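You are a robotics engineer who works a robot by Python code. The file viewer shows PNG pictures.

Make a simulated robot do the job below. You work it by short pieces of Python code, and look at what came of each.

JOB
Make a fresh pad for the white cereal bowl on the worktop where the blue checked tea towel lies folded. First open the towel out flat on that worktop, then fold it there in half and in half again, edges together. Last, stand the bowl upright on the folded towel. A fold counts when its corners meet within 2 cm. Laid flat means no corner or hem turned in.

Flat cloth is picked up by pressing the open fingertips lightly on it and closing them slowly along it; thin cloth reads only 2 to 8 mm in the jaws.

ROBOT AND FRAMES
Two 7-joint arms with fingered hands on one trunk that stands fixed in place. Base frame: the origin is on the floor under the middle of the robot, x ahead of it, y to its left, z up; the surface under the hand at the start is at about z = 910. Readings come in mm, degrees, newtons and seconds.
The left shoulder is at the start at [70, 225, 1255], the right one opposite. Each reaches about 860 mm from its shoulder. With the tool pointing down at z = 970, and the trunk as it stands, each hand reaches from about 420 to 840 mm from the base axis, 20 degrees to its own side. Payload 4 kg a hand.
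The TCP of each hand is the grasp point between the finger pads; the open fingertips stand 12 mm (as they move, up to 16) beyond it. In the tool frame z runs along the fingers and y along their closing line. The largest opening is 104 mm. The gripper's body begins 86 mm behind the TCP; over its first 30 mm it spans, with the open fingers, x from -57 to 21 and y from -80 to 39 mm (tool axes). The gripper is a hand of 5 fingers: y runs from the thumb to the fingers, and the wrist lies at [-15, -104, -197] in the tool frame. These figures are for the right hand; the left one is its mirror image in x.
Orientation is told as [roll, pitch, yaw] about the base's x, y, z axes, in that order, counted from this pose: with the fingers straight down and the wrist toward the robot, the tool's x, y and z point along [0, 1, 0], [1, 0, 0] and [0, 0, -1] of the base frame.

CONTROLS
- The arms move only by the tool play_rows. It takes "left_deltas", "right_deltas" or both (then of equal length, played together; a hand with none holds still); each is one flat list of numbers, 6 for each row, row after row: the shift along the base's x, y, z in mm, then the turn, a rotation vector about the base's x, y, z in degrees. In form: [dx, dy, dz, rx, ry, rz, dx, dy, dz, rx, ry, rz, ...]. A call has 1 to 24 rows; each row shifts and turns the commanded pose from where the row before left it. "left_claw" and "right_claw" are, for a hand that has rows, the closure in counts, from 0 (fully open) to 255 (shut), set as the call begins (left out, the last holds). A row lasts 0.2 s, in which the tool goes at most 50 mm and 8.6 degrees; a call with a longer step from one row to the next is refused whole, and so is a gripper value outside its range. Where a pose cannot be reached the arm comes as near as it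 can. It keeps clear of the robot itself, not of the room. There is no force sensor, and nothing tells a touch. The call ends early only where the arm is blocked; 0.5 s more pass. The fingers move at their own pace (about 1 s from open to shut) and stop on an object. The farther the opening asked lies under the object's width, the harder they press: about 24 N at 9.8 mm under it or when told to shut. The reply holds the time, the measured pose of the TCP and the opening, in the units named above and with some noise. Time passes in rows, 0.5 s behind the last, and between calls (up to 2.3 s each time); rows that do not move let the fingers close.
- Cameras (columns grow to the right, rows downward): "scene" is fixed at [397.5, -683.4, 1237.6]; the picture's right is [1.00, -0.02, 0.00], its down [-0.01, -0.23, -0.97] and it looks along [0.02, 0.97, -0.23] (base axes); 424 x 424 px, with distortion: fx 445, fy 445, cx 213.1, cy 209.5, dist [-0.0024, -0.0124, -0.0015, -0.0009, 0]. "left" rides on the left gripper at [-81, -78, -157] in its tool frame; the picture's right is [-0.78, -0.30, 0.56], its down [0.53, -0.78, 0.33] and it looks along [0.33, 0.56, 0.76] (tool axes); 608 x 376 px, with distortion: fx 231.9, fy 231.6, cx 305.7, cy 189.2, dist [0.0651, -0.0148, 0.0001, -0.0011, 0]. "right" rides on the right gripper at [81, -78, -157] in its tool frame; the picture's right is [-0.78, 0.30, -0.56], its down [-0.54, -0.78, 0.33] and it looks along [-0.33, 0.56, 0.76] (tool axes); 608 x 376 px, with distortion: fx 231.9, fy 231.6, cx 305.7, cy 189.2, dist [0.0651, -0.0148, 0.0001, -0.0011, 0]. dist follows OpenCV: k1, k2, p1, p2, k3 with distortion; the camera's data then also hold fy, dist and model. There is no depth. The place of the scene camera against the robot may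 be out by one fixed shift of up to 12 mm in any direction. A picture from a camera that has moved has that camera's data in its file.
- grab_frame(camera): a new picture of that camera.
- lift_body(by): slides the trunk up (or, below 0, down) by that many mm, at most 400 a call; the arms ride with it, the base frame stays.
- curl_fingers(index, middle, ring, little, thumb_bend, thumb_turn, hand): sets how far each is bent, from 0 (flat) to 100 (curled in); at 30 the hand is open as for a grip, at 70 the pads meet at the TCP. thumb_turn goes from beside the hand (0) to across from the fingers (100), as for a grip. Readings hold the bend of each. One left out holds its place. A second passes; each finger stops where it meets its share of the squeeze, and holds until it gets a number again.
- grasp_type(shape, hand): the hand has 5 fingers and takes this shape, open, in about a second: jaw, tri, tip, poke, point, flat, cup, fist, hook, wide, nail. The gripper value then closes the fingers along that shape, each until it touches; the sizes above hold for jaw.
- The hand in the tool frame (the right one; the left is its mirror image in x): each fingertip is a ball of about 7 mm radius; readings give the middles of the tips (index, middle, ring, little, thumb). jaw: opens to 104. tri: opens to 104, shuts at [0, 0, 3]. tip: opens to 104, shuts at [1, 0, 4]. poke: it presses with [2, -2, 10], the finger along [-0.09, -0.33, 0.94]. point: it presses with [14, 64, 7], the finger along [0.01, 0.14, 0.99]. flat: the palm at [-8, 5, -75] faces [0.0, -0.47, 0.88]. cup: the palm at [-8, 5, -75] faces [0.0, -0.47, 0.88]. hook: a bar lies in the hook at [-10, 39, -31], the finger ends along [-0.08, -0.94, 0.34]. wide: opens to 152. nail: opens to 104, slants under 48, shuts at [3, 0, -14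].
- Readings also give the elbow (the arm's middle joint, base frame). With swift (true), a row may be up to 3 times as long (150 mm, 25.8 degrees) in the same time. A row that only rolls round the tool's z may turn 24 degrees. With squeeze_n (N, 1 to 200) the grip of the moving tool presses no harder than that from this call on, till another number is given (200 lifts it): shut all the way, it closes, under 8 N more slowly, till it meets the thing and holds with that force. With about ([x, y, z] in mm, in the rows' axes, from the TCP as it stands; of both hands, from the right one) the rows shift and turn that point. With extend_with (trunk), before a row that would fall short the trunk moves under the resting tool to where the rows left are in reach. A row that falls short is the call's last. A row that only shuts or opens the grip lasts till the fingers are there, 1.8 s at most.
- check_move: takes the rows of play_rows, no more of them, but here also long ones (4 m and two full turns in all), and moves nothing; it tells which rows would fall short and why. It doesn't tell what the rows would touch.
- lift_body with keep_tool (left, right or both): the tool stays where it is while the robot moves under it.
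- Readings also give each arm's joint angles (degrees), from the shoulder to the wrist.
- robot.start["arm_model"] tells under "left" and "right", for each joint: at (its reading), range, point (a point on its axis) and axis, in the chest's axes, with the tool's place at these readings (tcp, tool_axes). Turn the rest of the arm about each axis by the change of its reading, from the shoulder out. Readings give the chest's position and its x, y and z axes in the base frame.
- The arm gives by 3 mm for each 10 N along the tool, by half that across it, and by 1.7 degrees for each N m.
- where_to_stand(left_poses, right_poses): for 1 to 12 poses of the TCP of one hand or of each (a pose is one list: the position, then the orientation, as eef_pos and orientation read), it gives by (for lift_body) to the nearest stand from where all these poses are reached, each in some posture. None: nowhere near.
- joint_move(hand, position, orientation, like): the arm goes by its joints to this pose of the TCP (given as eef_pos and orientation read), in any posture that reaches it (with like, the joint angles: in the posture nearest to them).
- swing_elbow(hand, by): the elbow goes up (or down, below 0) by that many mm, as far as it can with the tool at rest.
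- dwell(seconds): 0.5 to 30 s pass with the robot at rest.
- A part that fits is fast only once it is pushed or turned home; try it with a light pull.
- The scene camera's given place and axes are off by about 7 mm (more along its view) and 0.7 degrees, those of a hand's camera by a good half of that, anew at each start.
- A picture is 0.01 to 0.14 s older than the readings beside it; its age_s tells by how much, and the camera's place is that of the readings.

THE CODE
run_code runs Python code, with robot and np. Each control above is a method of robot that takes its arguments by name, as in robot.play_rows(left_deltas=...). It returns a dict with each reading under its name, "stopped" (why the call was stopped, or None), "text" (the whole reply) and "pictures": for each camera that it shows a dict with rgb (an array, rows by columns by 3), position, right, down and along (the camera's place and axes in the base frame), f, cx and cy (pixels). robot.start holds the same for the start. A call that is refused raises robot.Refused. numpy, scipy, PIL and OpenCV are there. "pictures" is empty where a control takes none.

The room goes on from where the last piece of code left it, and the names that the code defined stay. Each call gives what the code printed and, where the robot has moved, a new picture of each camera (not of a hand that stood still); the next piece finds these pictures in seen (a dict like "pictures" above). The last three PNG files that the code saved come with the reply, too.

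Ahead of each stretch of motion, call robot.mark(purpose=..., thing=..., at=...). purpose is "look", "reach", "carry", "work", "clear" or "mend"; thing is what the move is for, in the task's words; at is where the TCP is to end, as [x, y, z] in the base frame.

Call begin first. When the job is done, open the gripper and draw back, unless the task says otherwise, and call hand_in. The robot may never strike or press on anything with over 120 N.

Request:
begin()

```text
The code runs in /workdir/runs/start0.
t: 0.0
left_eef_pos: [341.0, 508.4, 1231.6]
left_orientation: [-0.1, 0.0, -0.1]
left_opening: 103.6
left_shape: jaw
left_bend: [30.0, 30.0, 30.0, 30.0, 30.0, 97.0]
left_fingertips: [[-6.0, 57.4, 2.9], [11.0, 59.5, 4.3], [27.7, 59.7, 0.6], [42.3, 57.5, -19.1], [-0.3, -59.6, 1.5]]
left_joint angles: [74.3, 114.9, -47.1, 114.0, 105.4, -75.9, 5.2]
left_elbow: [-47.0, 530.2, 1302.7]
right_eef_pos: [480.6, 72.4, 1171.9]
right_orientation: [0.1, 0.0, -0.1]
right_opening: 103.1
right_shape: jaw
right_bend: [30.0, 30.0, 30.0, 30.0, 30.0, 97.0]
right_fingertips: [[6.0, 57.9, 2.8], [-10.6, 58.2, 4.2], [-28.1, 59.4, -0.3], [-43.2, 57.3, -18.2], [-0.3, -59.4, 1.9]]
right_joint angles: [109.4, 8.6, -88.9, 102.8, -107.3, 92.3, -86.2]
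right_elbow: [378.8, -256.0, 1366.1]
trunk travel left (down, up): [-750.0, 190.0]
chest position: [-0.5, -0.4, 1255.1]
chest axes: [[1.0, 0.0, -0.0001], [0.0, 1.0, -0.0002], [0.0001, 0.0002, 1.0]]
at 0 s; pictures: scene, right, left
```

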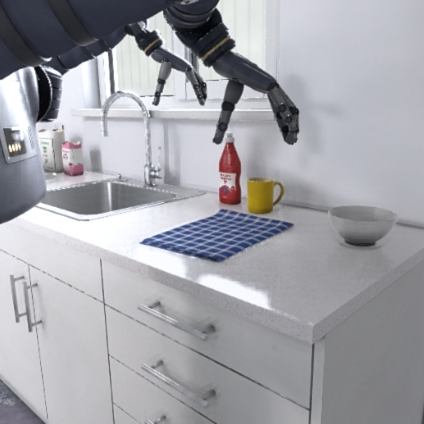

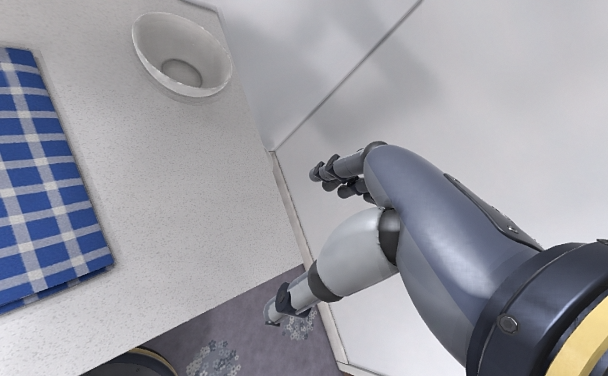

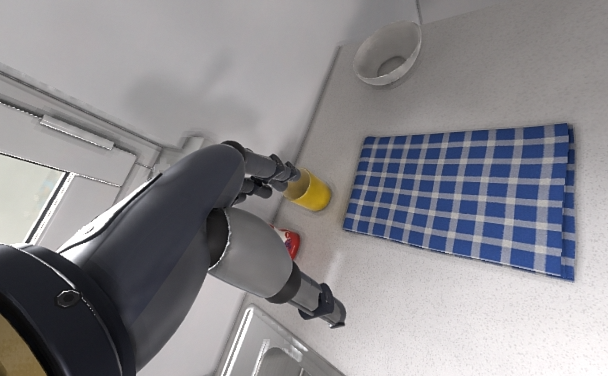

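```python
import numpy as np, cv2, json
from PIL import Image
S=robot.start
print(S.keys())
for k,v in S['pictures'].items():
    print(k,{a:(b if a!='rgb' else b.shape) for a,b in v.items()})
print(S['text'])
print(S['arm_model'])
def up(rgb,name,s=3,box=None):
    im=Image.fromarray(np.asarray(rgb).astype(np.uint8))
    if box: im=im.crop(box)
    im=im.resize((int(im.width*s),int(im.height*s)),Image.LANCZOS); im.save(name)
up(S['pictures']['scene']['rgb'],'s.png',3)
up(S['pictures']['left']['rgb'],'l.png',2.5)
up(S['pictures']['right']['rgb'],'r.png',2.5)
```

```text
dict_keys(['stopped', 'text', 't', 'left_eef_pos', 'left_orientation', 'left_opening', 'left_shape', 'left_bend', 'left_fingertips', 'left_joint angles', 'left_elbow', 'right_eef_pos', 'right_orientation', 'right_opening', 'right_shape', 'right_bend', 'right_fingertips', 'right_joint angles', 'right_elbow', 'trunk travel left (down, up)', 'chest position', 'chest axes', 'pictures', 'arm_model'])
scene {'position': array([ 397.5, -683.4, 1237.6]), 'right': array([ 0.9997, -0.0235,  0.    ]), 'down': array([-0.0054, -0.231 , -0.9729]), 'along': array([ 0.0229,  0.9727, -0.231 ]), 'f': 445.0, 'cx': 213.1, 'cy': 209.5, 'fy': 445.0, 'dist': array([-0.0024, -0.0124, -0.0015, -0.0009,  0.    ]), 'model': 'radial', 'age_s': 0.091, 'rgb': (424, 424, 3)}
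right {'position': array([ 403.1,  152.3, 1329.2]), 'right': array([ 0.2974, -0.7768,  0.5551]), 'down': array([-0.7785, -0.5338, -0.33  ]), 'along': array([ 0.5526, -0.334 , -0.7635]), 'f': 231.9, 'cx': 305.7, 'cy': 189.2, 'fy': 231.6, 'dist': array([ 0.0651, -0.0148,  0.0001, -0.0011,  0.    ]), 'model': 'radial', 'age_s': 0.044, 'rgb': (376, 608, 3)}
left {'position': array([ 263. ,  426.8, 1387.8]), 'right': array([-0.2964, -0.7764, -0.5561]), 'down': array([-0.7773,  0.5345, -0.3319]), 'along': array([ 0.555 ,  0.3339, -0.7619]), 'f': 231.9, 'cx': 305.7, 'cy': 189.2, 'fy': 231.6, 'dist': array([ 0.0651, -0.0148,  0.0001, -0.0011,  0.    ]), 'model': 'radial', 'age_s': 0.022, 'rgb': (376, 608, 3)}
t: 0.0
left_eef_pos: [341.0, 508.4, 1231.6]
left_orientation: [-0.1, 0.0, -0.1]
left_opening: 103.6
left_shape: jaw
left_bend: [30.0, 30.0, 30.0, 30.0, 30.0, 97.0]
left_fingertips: [[-6.0, 57.4, 2.9], [11.0, 59.5, 4.3], [27.7, 59.7, 0.6], [42.3, 57.5, -19.1], [-0.3, -59.6, 1.5]]
left_joint angles: [74.3, 114.9, -47.1, 114.0, 105.4, -75.9, 5.2]
left_elbow: [-47.0, 530.2, 1302.7]
right_eef_pos: [480.6, 72.4, 1171.9]
right_orientation: [0.1, 0.0, -0.1]
right_opening: 103.1
right_shape: jaw
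right_bend: [30.0, 30.0, 30.0, 30.0, 30.0, 97.0]
right_fingertips: [[6.0, 57.9, 2.8], [-10.6, 58.2, 4.2], [-28.1, 59.4, -0.3], [-43.2, 57.3, -18.2], [-0.3, -59.4, 1.9]]
right_joint angles: [109.4, 8.6, -88.9, 102.8, -107.3, 92.3, -86.2]
right_elbow: [378.8, -256.0, 1366.1]
trunk travel left (down, up): [-750.0, 190.0]
chest position: [-0.5, -0.4, 1255.1]
chest axes: [[1.0, 0.0, -0.0001], [0.0, 1.0, -0.0002], [0.0001, 0.0002, 1.0]]
{'left': {'at': [74.25, 114.87, -47.12, 114.0, 105.42, -75.92, 5.18], 'range': [[-66.0, 170.0], [-23.0, 147.0], [-147.0, 147.0], [2.0, 144.0], [-164.0, 164.0], [-115.0, 115.0], [-172.0, 172.0]], 'point': [[69.8, 154.7, 0.1], [69.8, 224.7, 0.1], [29.8, 314.5, 11.4], [-47.2, 530.3, 47.3], [43.1, 540.7, 91.7], [236.6, 522.2, 173.3], [269.7, 522.2, 129.4]], 'axis': [[0.0, -1.0, -0.0002], [0.2713, -0.0002, 0.9625], [0.4047, -0.9073, -0.1143], [0.3955, 0.2864, -0.8727], [-0.9178, 0.0877, -0.3872], [-0.0721, -0.9959, -0.0547], [-0.6019, -0.0003, 0.7985]], 'slides': [False, False, False, False, False, False, False], 'tcp': [341.1, 507.2, -23.9], 'tool_axes': [[0.0, 1.0, 0.0004], [1.0, 0.0, 0.0002], [0.0002, 0.0004, -1.0]]}, 'right': {'at': [109.43, 8.61, -88.92, 102.79, -107.28, 92.28, -86.25], 'range': [[-66.0, 170.0], [-23.0, 147.0], [-147.0, 147.0], [2.0, 144.0], [-164.0, 164.0], [-115.0, 115.0], [-172.0, 172.0]], 'point': [[69.8, -155.3, 0.0], [69.8, -225.3, 0.0], [162.1, -240.1, 32.6], [380.2, -254.9, 110.0], [391.6, -154.5, 116.0], [375.8, 55.7, 114.6], [408.9, 55.7, 70.6]], 'axis': [[0.0, -1.0, -0.0002], [0.3328, 0.0002, -0.943], [0.9324, -0.1497, 0.329], [-0.3354, -0.0188, 0.9419], [-0.075, 0.9972, -0.0068], [-0.7971, -0.064, -0.6005], [0.6017, -0.0002, -0.7987]], 'slides': [False, False, False, False, False, False, False], 'tcp': [480.2, 70.7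, -82.7], 'tool_axes': [[0.0013, 1.0, 0.0007], [1.0, -0.0013, -0.0001], [-0.0001, 0.0007, -1.0]]}}
at 0 s; pictures: s.png, l.png, r.png
```

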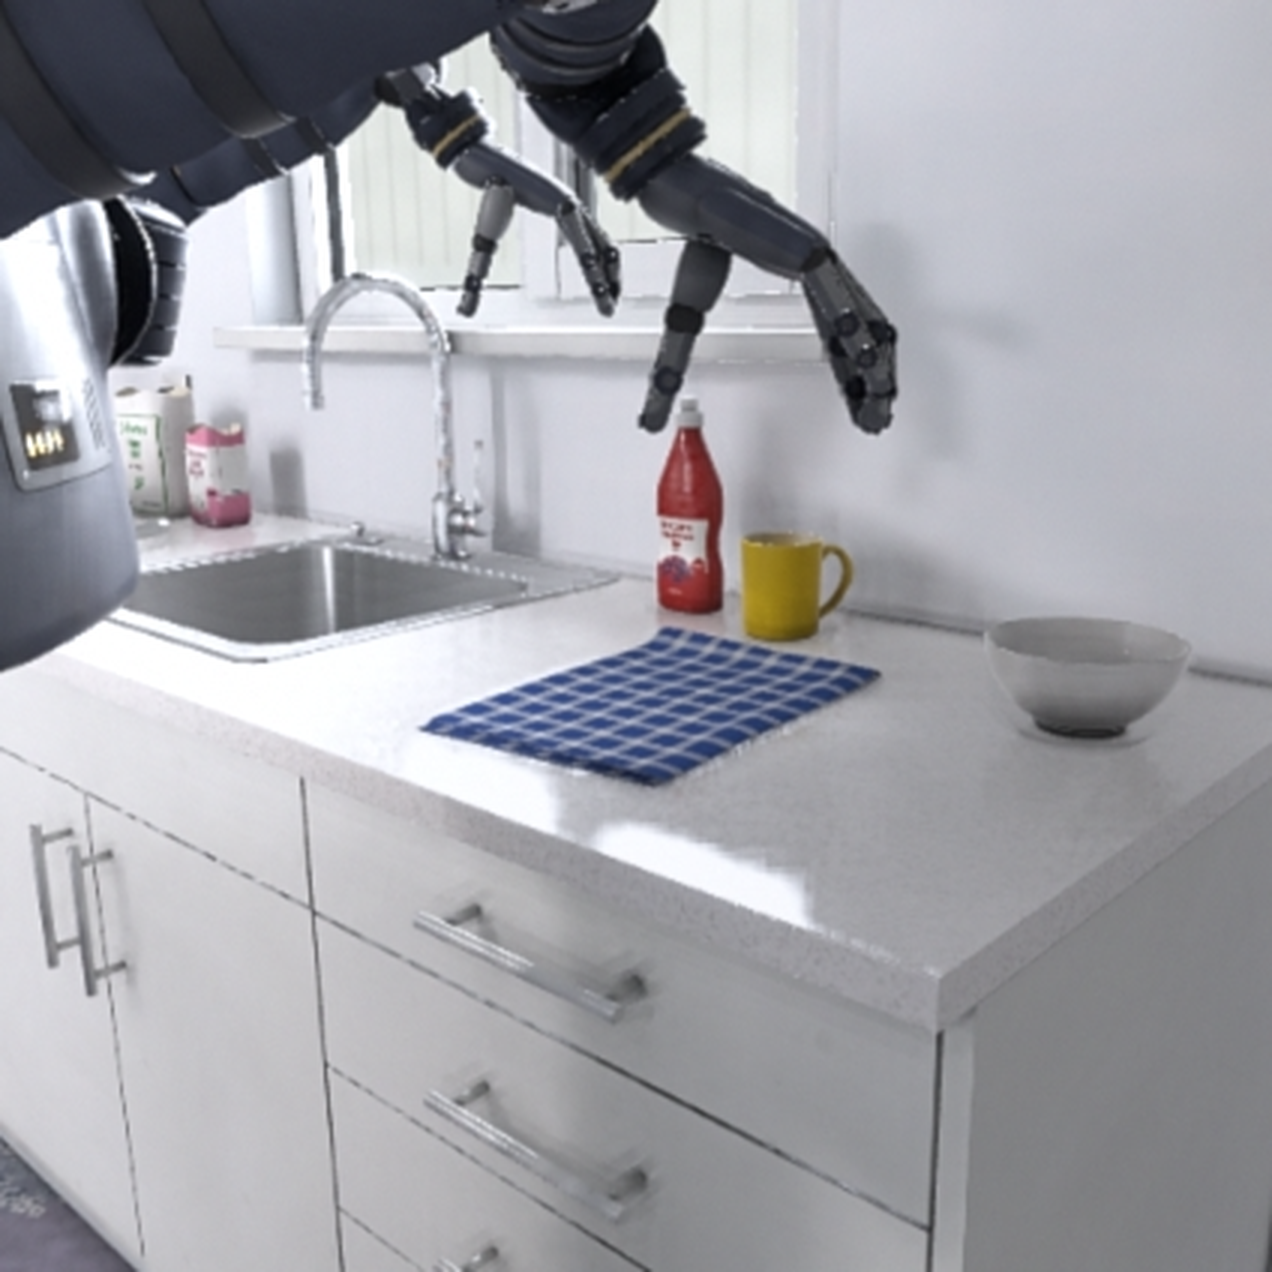

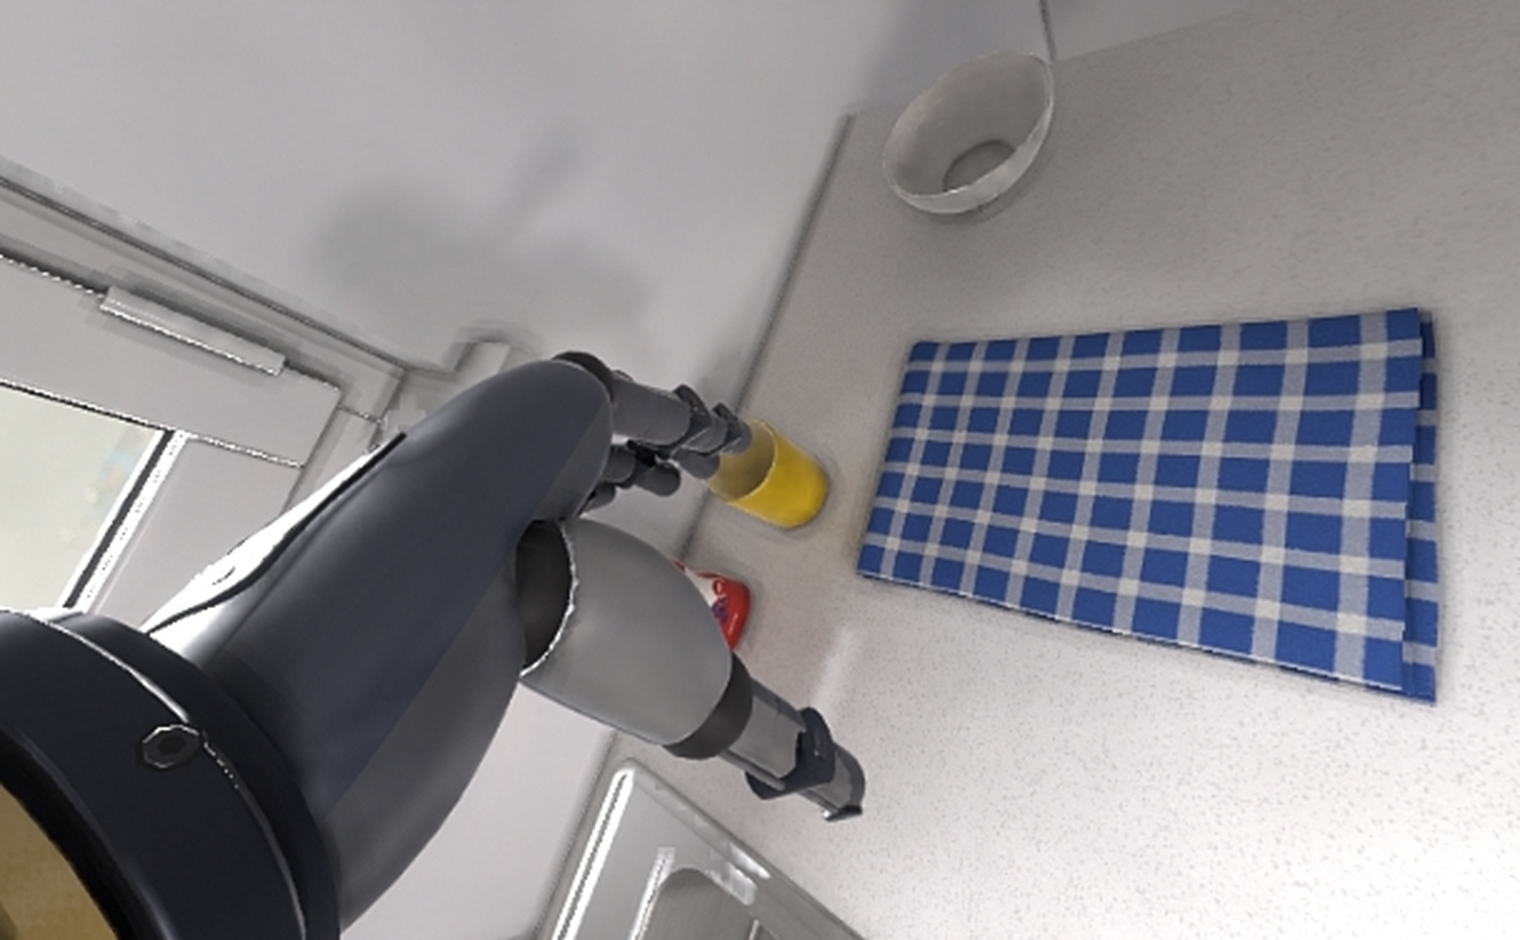

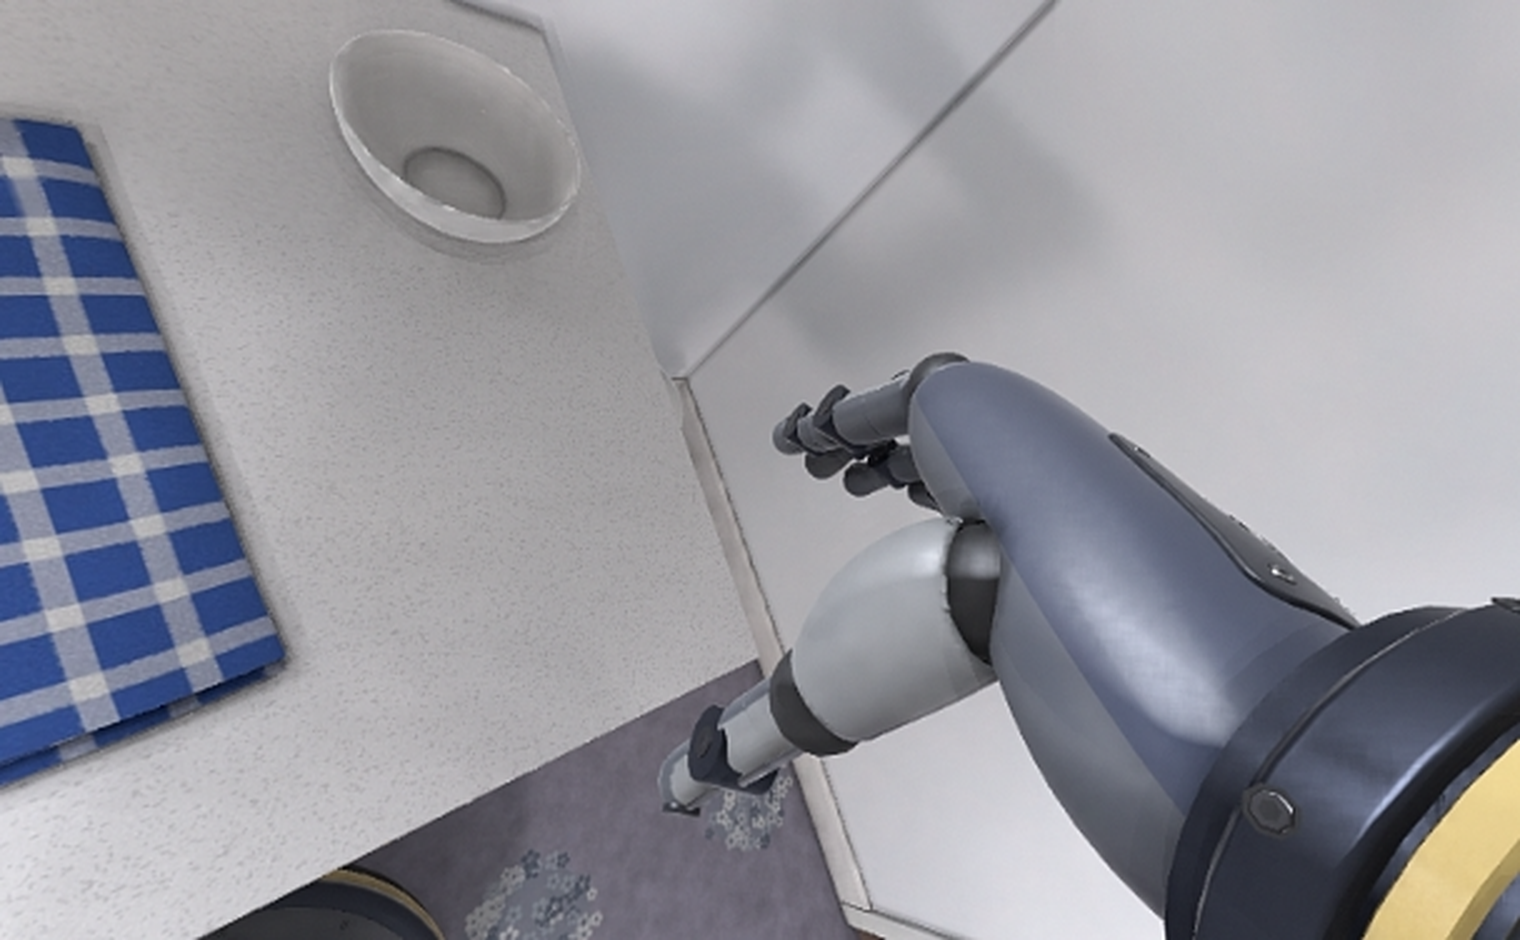

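```python
def proj(c,P):
    P=np.asarray(P,float); d=P-np.asarray(c['position'])
    X=d@np.asarray(c['right']);Y=d@np.asarray(c['down']);Z=d@np.asarray(c['along'])
    x=X/Z;y=Y/Z;k1,k2,p1,p2,k3=c['dist'];r2=x*x+y*y
    f=1+k1*r2+k2*r2**2+k3*r2**3
    xd=x*f+2*p1*x*y+p2*(r2+2*x*x);yd=y*f+p1*(r2+2*y*y)+2*p2*x*y
    u=c['f']*xd+c['cx'];v=c['fy']*yd+c['cy']
    bad=(Z<=1)|(r2>3.2)
    return np.stack([np.where(bad,-1e4,u),np.where(bad,-1e4,v)],-1)
def ray(c,uv):
    K=np.array([[c['f'],0,c['cx']],[0,c['fy'],c['cy']],[0,0,1.]])
    p=cv2.undistortPointsIter(np.array([[uv]],float),K,np.asarray(c['dist'],float),None,None,(3,100,1e-9))[0,0]
    d=p[0]*np.asarray(c['right'])+p[1]*np.asarray(c['down'])+np.asarray(c['along'])
    return d/np.linalg.norm(d)
def hit(c,uv,z=910):
    d=ray(c,uv);o=np.asarray(c['position']);return o+d*(z-o[2])/d[2]
def tri(obs):
    A=np.zeros((3,3));b=np.zeros(3)
    for c,uv in obs:
        d=ray(c,uv);M=np.eye(3)-np.outer(d,d);A+=M;b+=M@np.asarray(c['position'])
    p=np.linalg.solve(A,b)
    return p,[float(np.linalg.norm(np.cross(p-np.asarray(c['position']),ray(c,uv)))) for c,uv in obs]
def ortho(c,name=None,z=910,xr=(100,950),yr=(-300,800),s=1.2,grid=100,marks=()):
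    # image: up=+x, left=+y
    H=int((xr[1]-xr[0])*s);W=int((yr[1]-yr[0])*s)
    X=xr[1]-(np.arange(H)+.5)/s;Y=yr[1]-(np.arange(W)+.5)/s
    XX,YY=np.meshgrid(X,Y,indexing='ij')
    uv=proj(c,np.stack([XX,YY,np.full_like(XX,z)],-1)).astype(np.float32)
    im=cv2.remap(np.asarray(c['rgb']).astype(np.uint8),uv[...,0],uv[...,1],cv2.INTER_CUBIC)
    if grid:
        ov=im.copy()
        for x in range(int(np.ceil(xr[0]/grid))*grid,xr[1],grid):
            r=int((xr[1]-x)*s);cv2.line(ov,(0,r),(W,r),(255,60,0),1)
        for y in range(int(np.ceil(yr[0]/grid))*grid,yr[1],grid):
            q=int((yr[1]-y)*s);cv2.line(ov,(q,0),(q,H),(255,60,0),1)
        im=cv2.addWeighted(im,.6,ov,.4,0)
        for x in range(int(np.ceil(xr[0]/grid))*grid,xr[1],grid):
            cv2.putText(im,str(x),(2,int((xr[1]-x)*s)-2),0,.45,(255,0,0),1)
        for y in range(int(np.ceil(yr[0]/grid))*grid,yr[1],grid):
            cv2.putText(im,str(y),(int((yr[1]-y)*s)+2,12),0,.45,(255,0,0),1)
    for m in marks:
        cv2.circle(im,(int((yr[1]-m[1])*s),int((xr[1]-m[0])*s)),4,(0,255,0),1)
    if name: Image.fromarray(im).save(name)
    return im
P0=S['pictures']
for k in P0: ortho(P0[k],k+'_o.png')
```

```text
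at 0 s; pictures: scene_o.png, right_o.png, left_o.png
```

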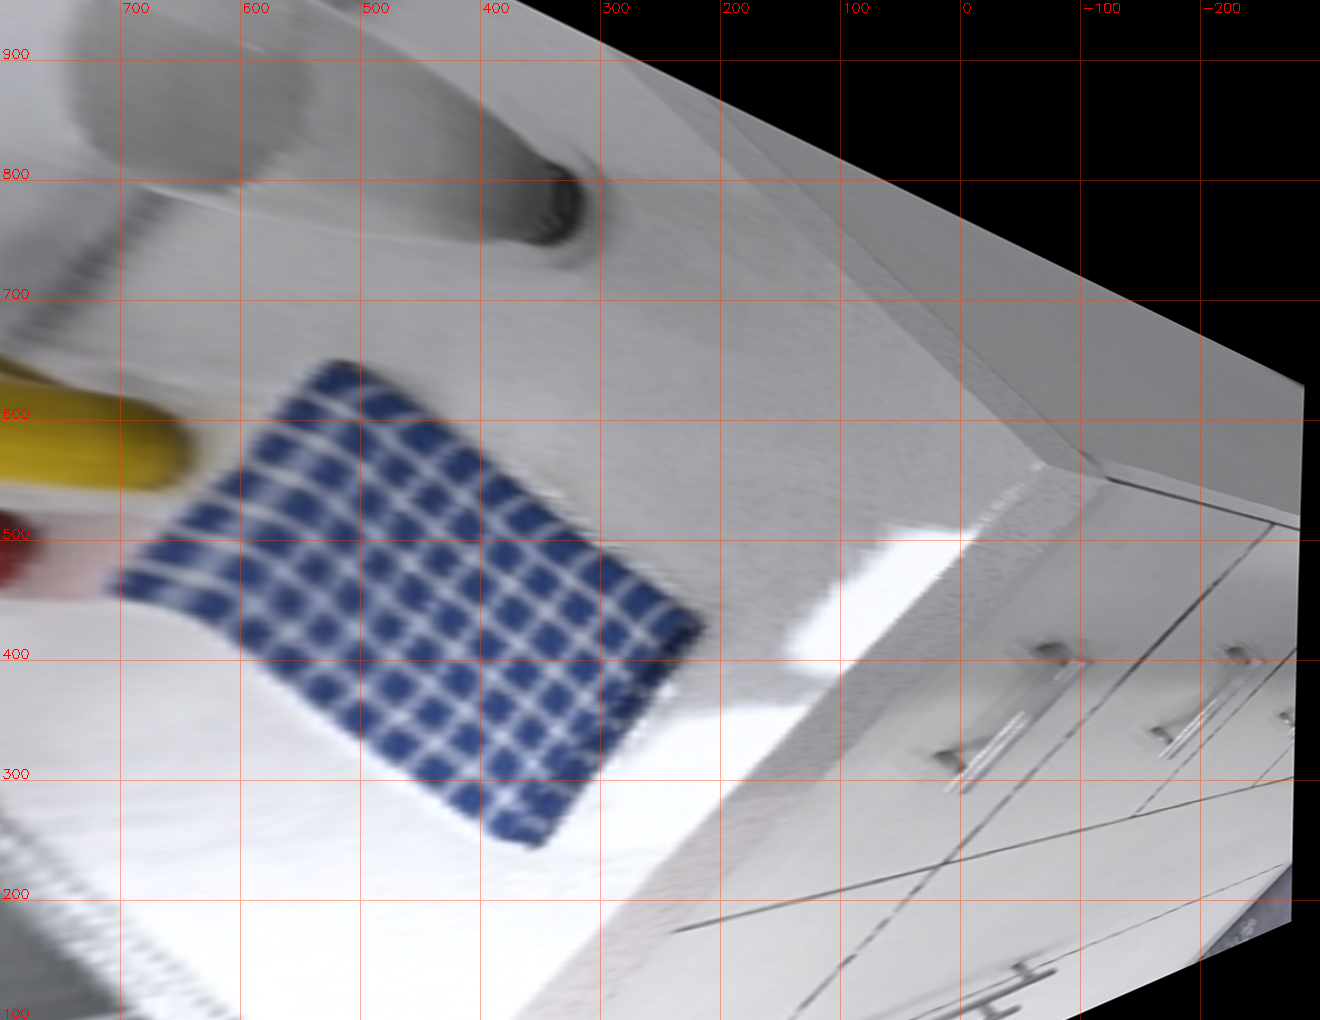

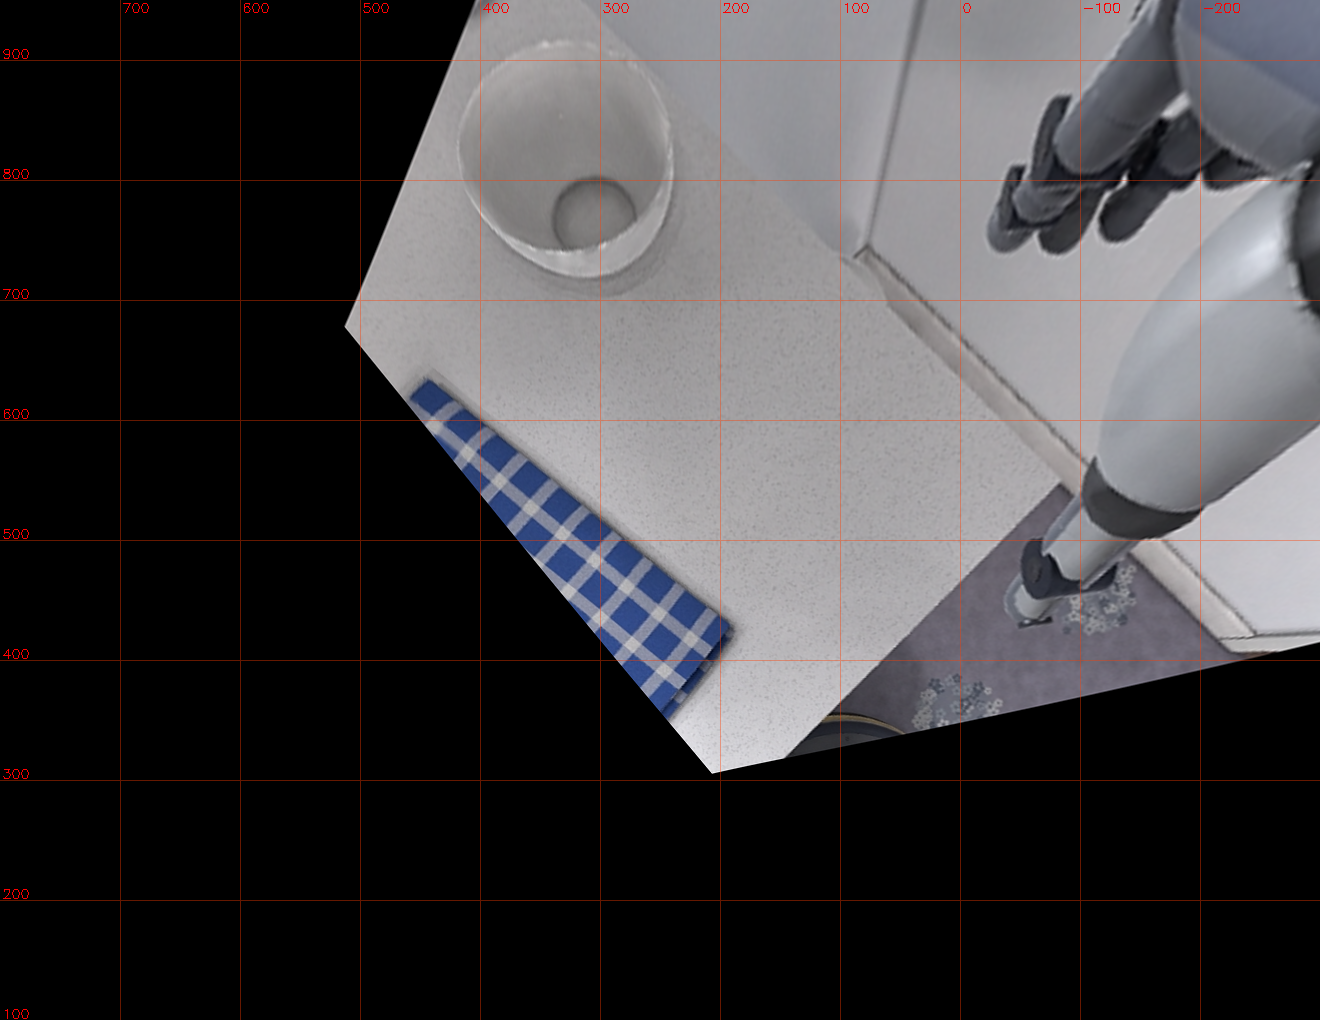

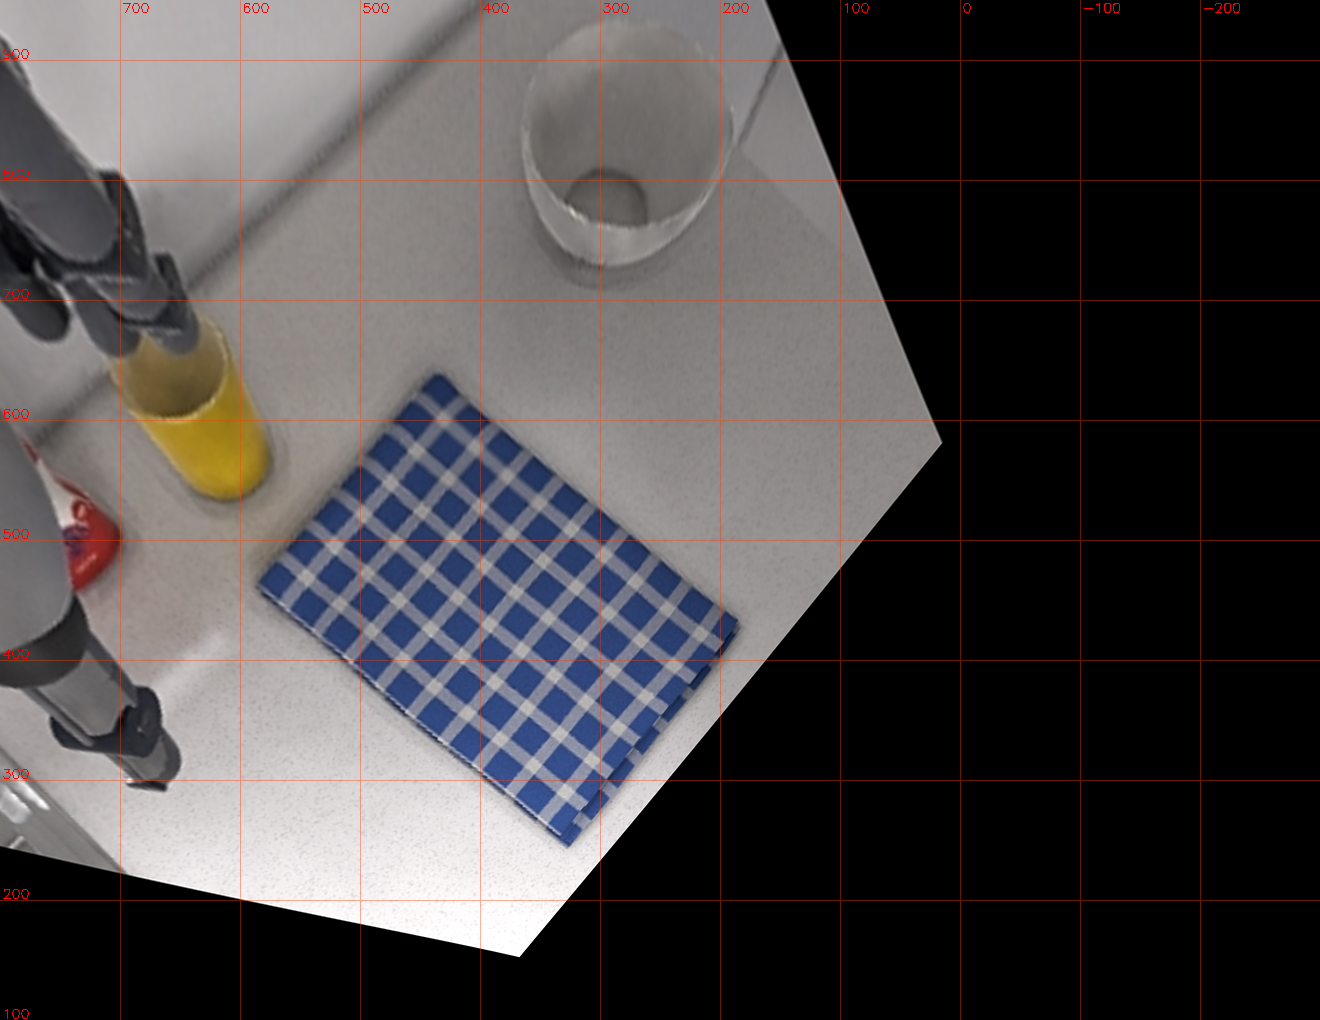

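```python
def avg(cam,n=6):
    fs=[]
    for i in range(n):
        r=robot.grab_frame(camera=cam); c=r['pictures'][cam]; fs.append(np.asarray(c['rgb']).astype(float))
    c=dict(c); c['rgb']=np.clip(np.mean(fs,0),0,255).astype(np.uint8); return c
A={k:avg(k,4) for k in ('scene','left','right')}
up(A['scene']['rgb'],'s.png',9,(130,195,305,275))
up(A['left']['rgb'],'l.png',6,(330,110,590,295))
up(A['right']['rgb'],'r.png',4.5,(0,35,150,330))
print(r if False else '', robot.grab_frame(camera='scene')['text'][:200])
```

```text
taken
at 0 s; pictures: s.png, l.png, r.png
```

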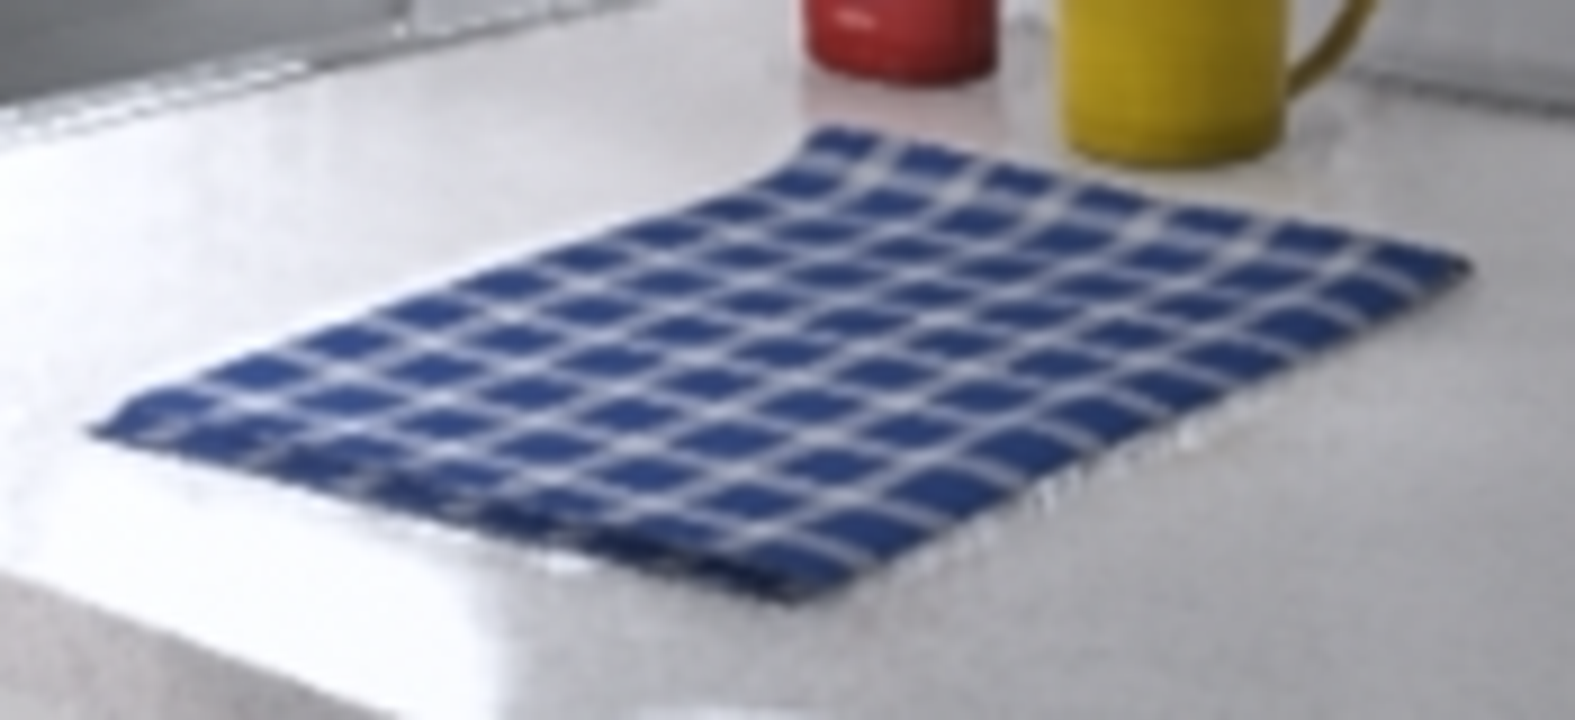

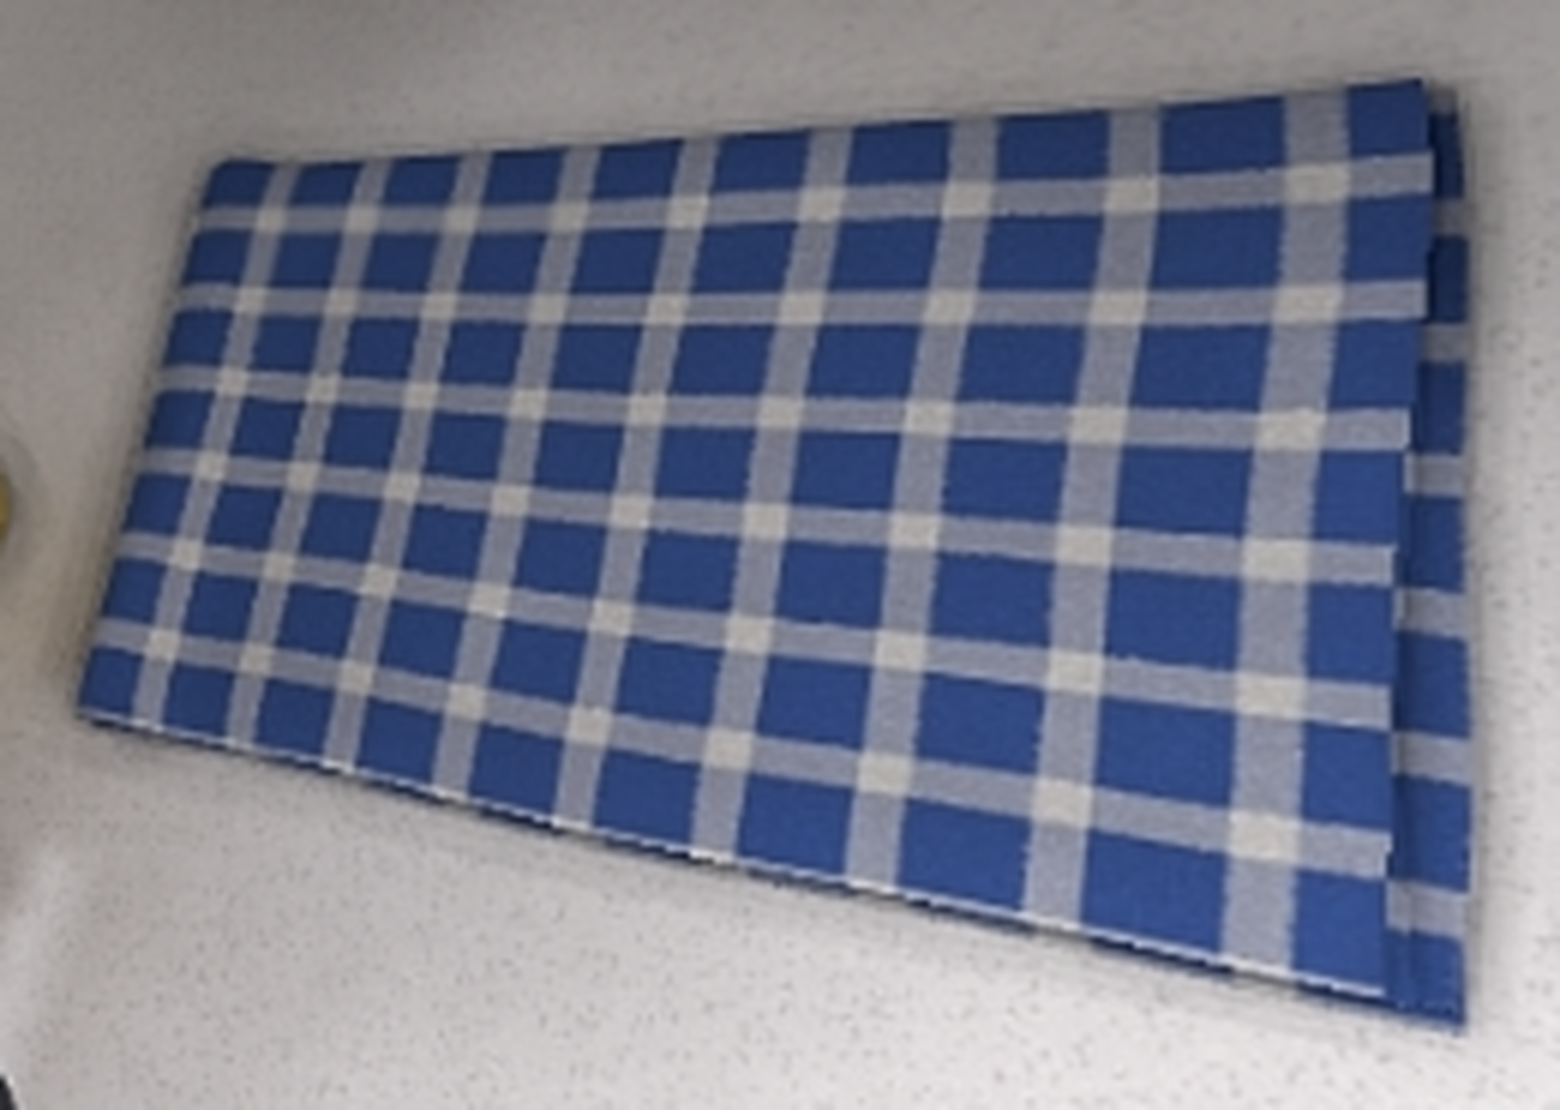

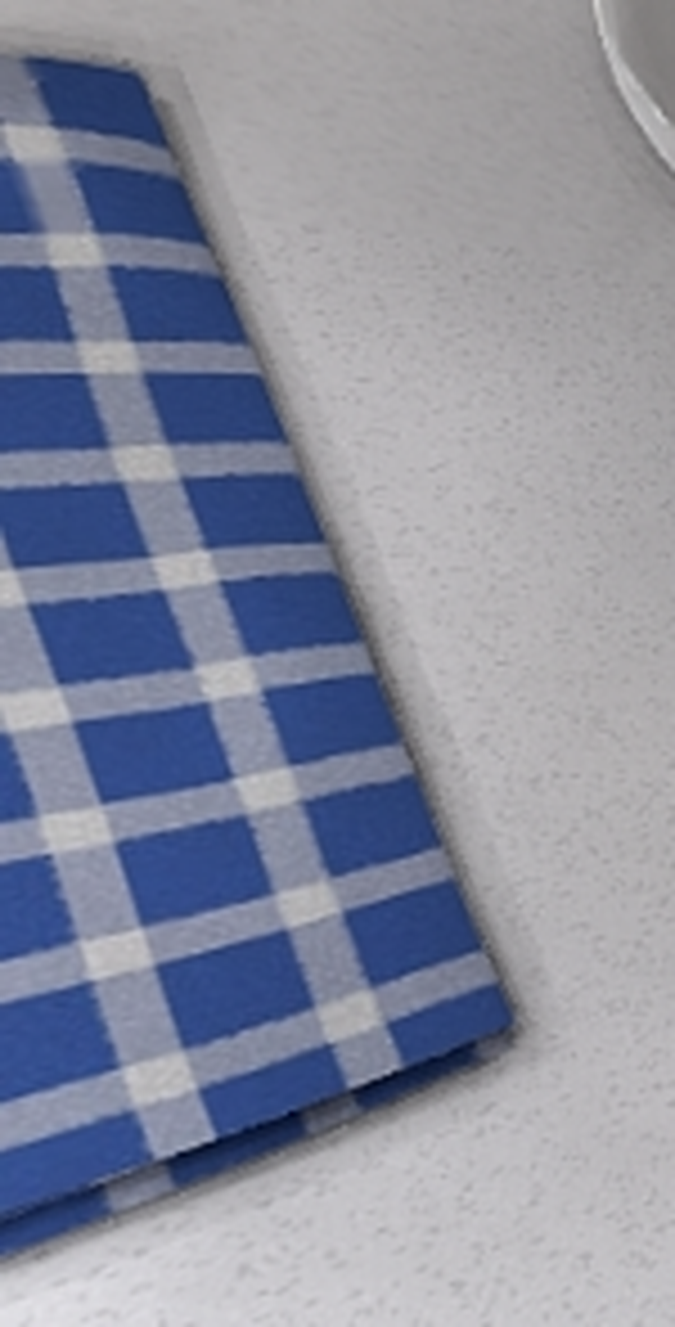

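```python
from scipy import ndimage as ndi
def peaks(c,box,sig=1.2,thr=0):
    g=np.asarray(c['rgb']).astype(float)[...,0]
    s=6; sub=g[box[1]:box[3],box[0]:box[2]]
    big=cv2.resize(sub,None,fx=s,fy=s,interpolation=cv2.INTER_CUBIC)
    b=ndi.gaussian_filter(big,sig*s)-ndi.gaussian_filter(big,sig*s*3)
    m=(b==ndi.maximum_filter(b,int(5*s)))&(b>thr)
    yy,xx=np.nonzero(m)
    return np.c_[(xx+.5)/s-.5+box[0],(yy+.5)/s-.5+box[1]]
# left camera crossings (approx from zoom)
Lz=np.array([[(268,218),(362,217),(460,215),(567,213),(685,210),(820,203),(968,198),(1133,192),(1315,182)],
[(250,298),(342,302),(440,304),(547,307),(667,308),(803,306),(950,305),(1120,305),(1310,300)],
[(230,380),(322,387),(421,395),(528,402),(647,408),(781,412),(929,417),(1096,423),(1289,428)],
[(208,465),(301,475),(400,486),(510,498),(629,510),(764,521),(914,531),(1083,545),(1277,560)],
[(185,553),(277,566),(379,581),(487,598),(610,615),(748,633),(899,650),(1072,672),(1270,693)],
[(160,643),(254,660),(356,678),(465,700),(588,724),(728,747),(884,772),(1060,802),(1263,835)]],float)
Lp=(Lz+.5)/6-.5+[330,110]
W=np.array([[hit(A['left'],p,920) for p in row] for row in Lp])
print(np.round(np.linalg.norm(np.diff(W,axis=1),axis=2),1))
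print(np.round(np.linalg.norm(np.diff(W,axis=0),axis=2),1))
# right camera: first stripe crossings
Rz=np.array([(35,143),(75,248),(108,356),(145,462),(185,567),(228,677),(267,788),(307,903),(349,1014)],float)
Rp=(Rz+.5)/4.5-.5+[0,35]
for j in range(9): 
    p,e=tri([(A['left'],Lp[0,j]),(A['right'],Rp[j])]); print(np.round(p,1),np.round(e,1))
im=Image.fromarray(A['scene']['rgb']).crop((130,195,305,275)).resize((175*9,80*9),Image.LANCZOS)
im=np.array(im)
for p in proj(A['scene'],W.reshape(-1,3)):
    cv2.circle(im,(int((p[0]+.5-130)*9),int((p[1]+.5-195)*9)),3,(255,0,0),-1)
Image.fromarray(im).save('s.png')
up(A['left']['rgb'],'l.png',14,(535,225,590,290))
up(A['left']['rgb'],'l2.png',14,(335,190,410,250))
```

```text
[[35.8 34.1 33.9 33.8 34.7 34.2 33.9 33.3]
 [35.1 34.  33.8 34.2 34.7 33.6 34.6 34.1]
 [35.  34.3 33.6 33.7 34.  33.6 33.7 34.4]
 [35.2 34.1 34.4 33.5 34.  33.7 33.7 34.1]
 [34.7 35.  33.7 34.4 34.5 33.5 34.  34.2]
 [35.3 34.8 33.8 34.3 34.7 34.2 34.1 34.5]]
[[33.8 34.4 34.4 34.7 34.4 34.3 33.8 33.6 33.1]
 [33.9 33.6 34.3 34.2 34.2 34.4 34.4 34.2 34.7]
 [34.3 33.9 33.5 33.6 33.9 34.3 33.8 34.  34.5]
 [34.7 34.3 34.  34.1 33.8 34.  34.1 34.  33.2]
 [34.7 34.4 33.8 33.8 34.1 33.6 33.6 33.5 34. ]]
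[591. 430. 923.] [1.3 1.3]
[568.8 403.4 922.3] [0.6 0.6]
[545.9 377.6 922.6] [1.1 1.1]
[524.1 352.1 922.4] [1. 1.]
[502.9 326.6 922.2] [0.6 0.6]
[481.2 299.8 923. ] [0.4 0.4]
[459.5 274.  923.3] [0.2 0.2]
[437.8 248.  923.2] [0.3 0.3]
[417.3 222.4 923.9] [0.2 0.2]
at 0 s; pictures: s.png, l.png, l2.png
```

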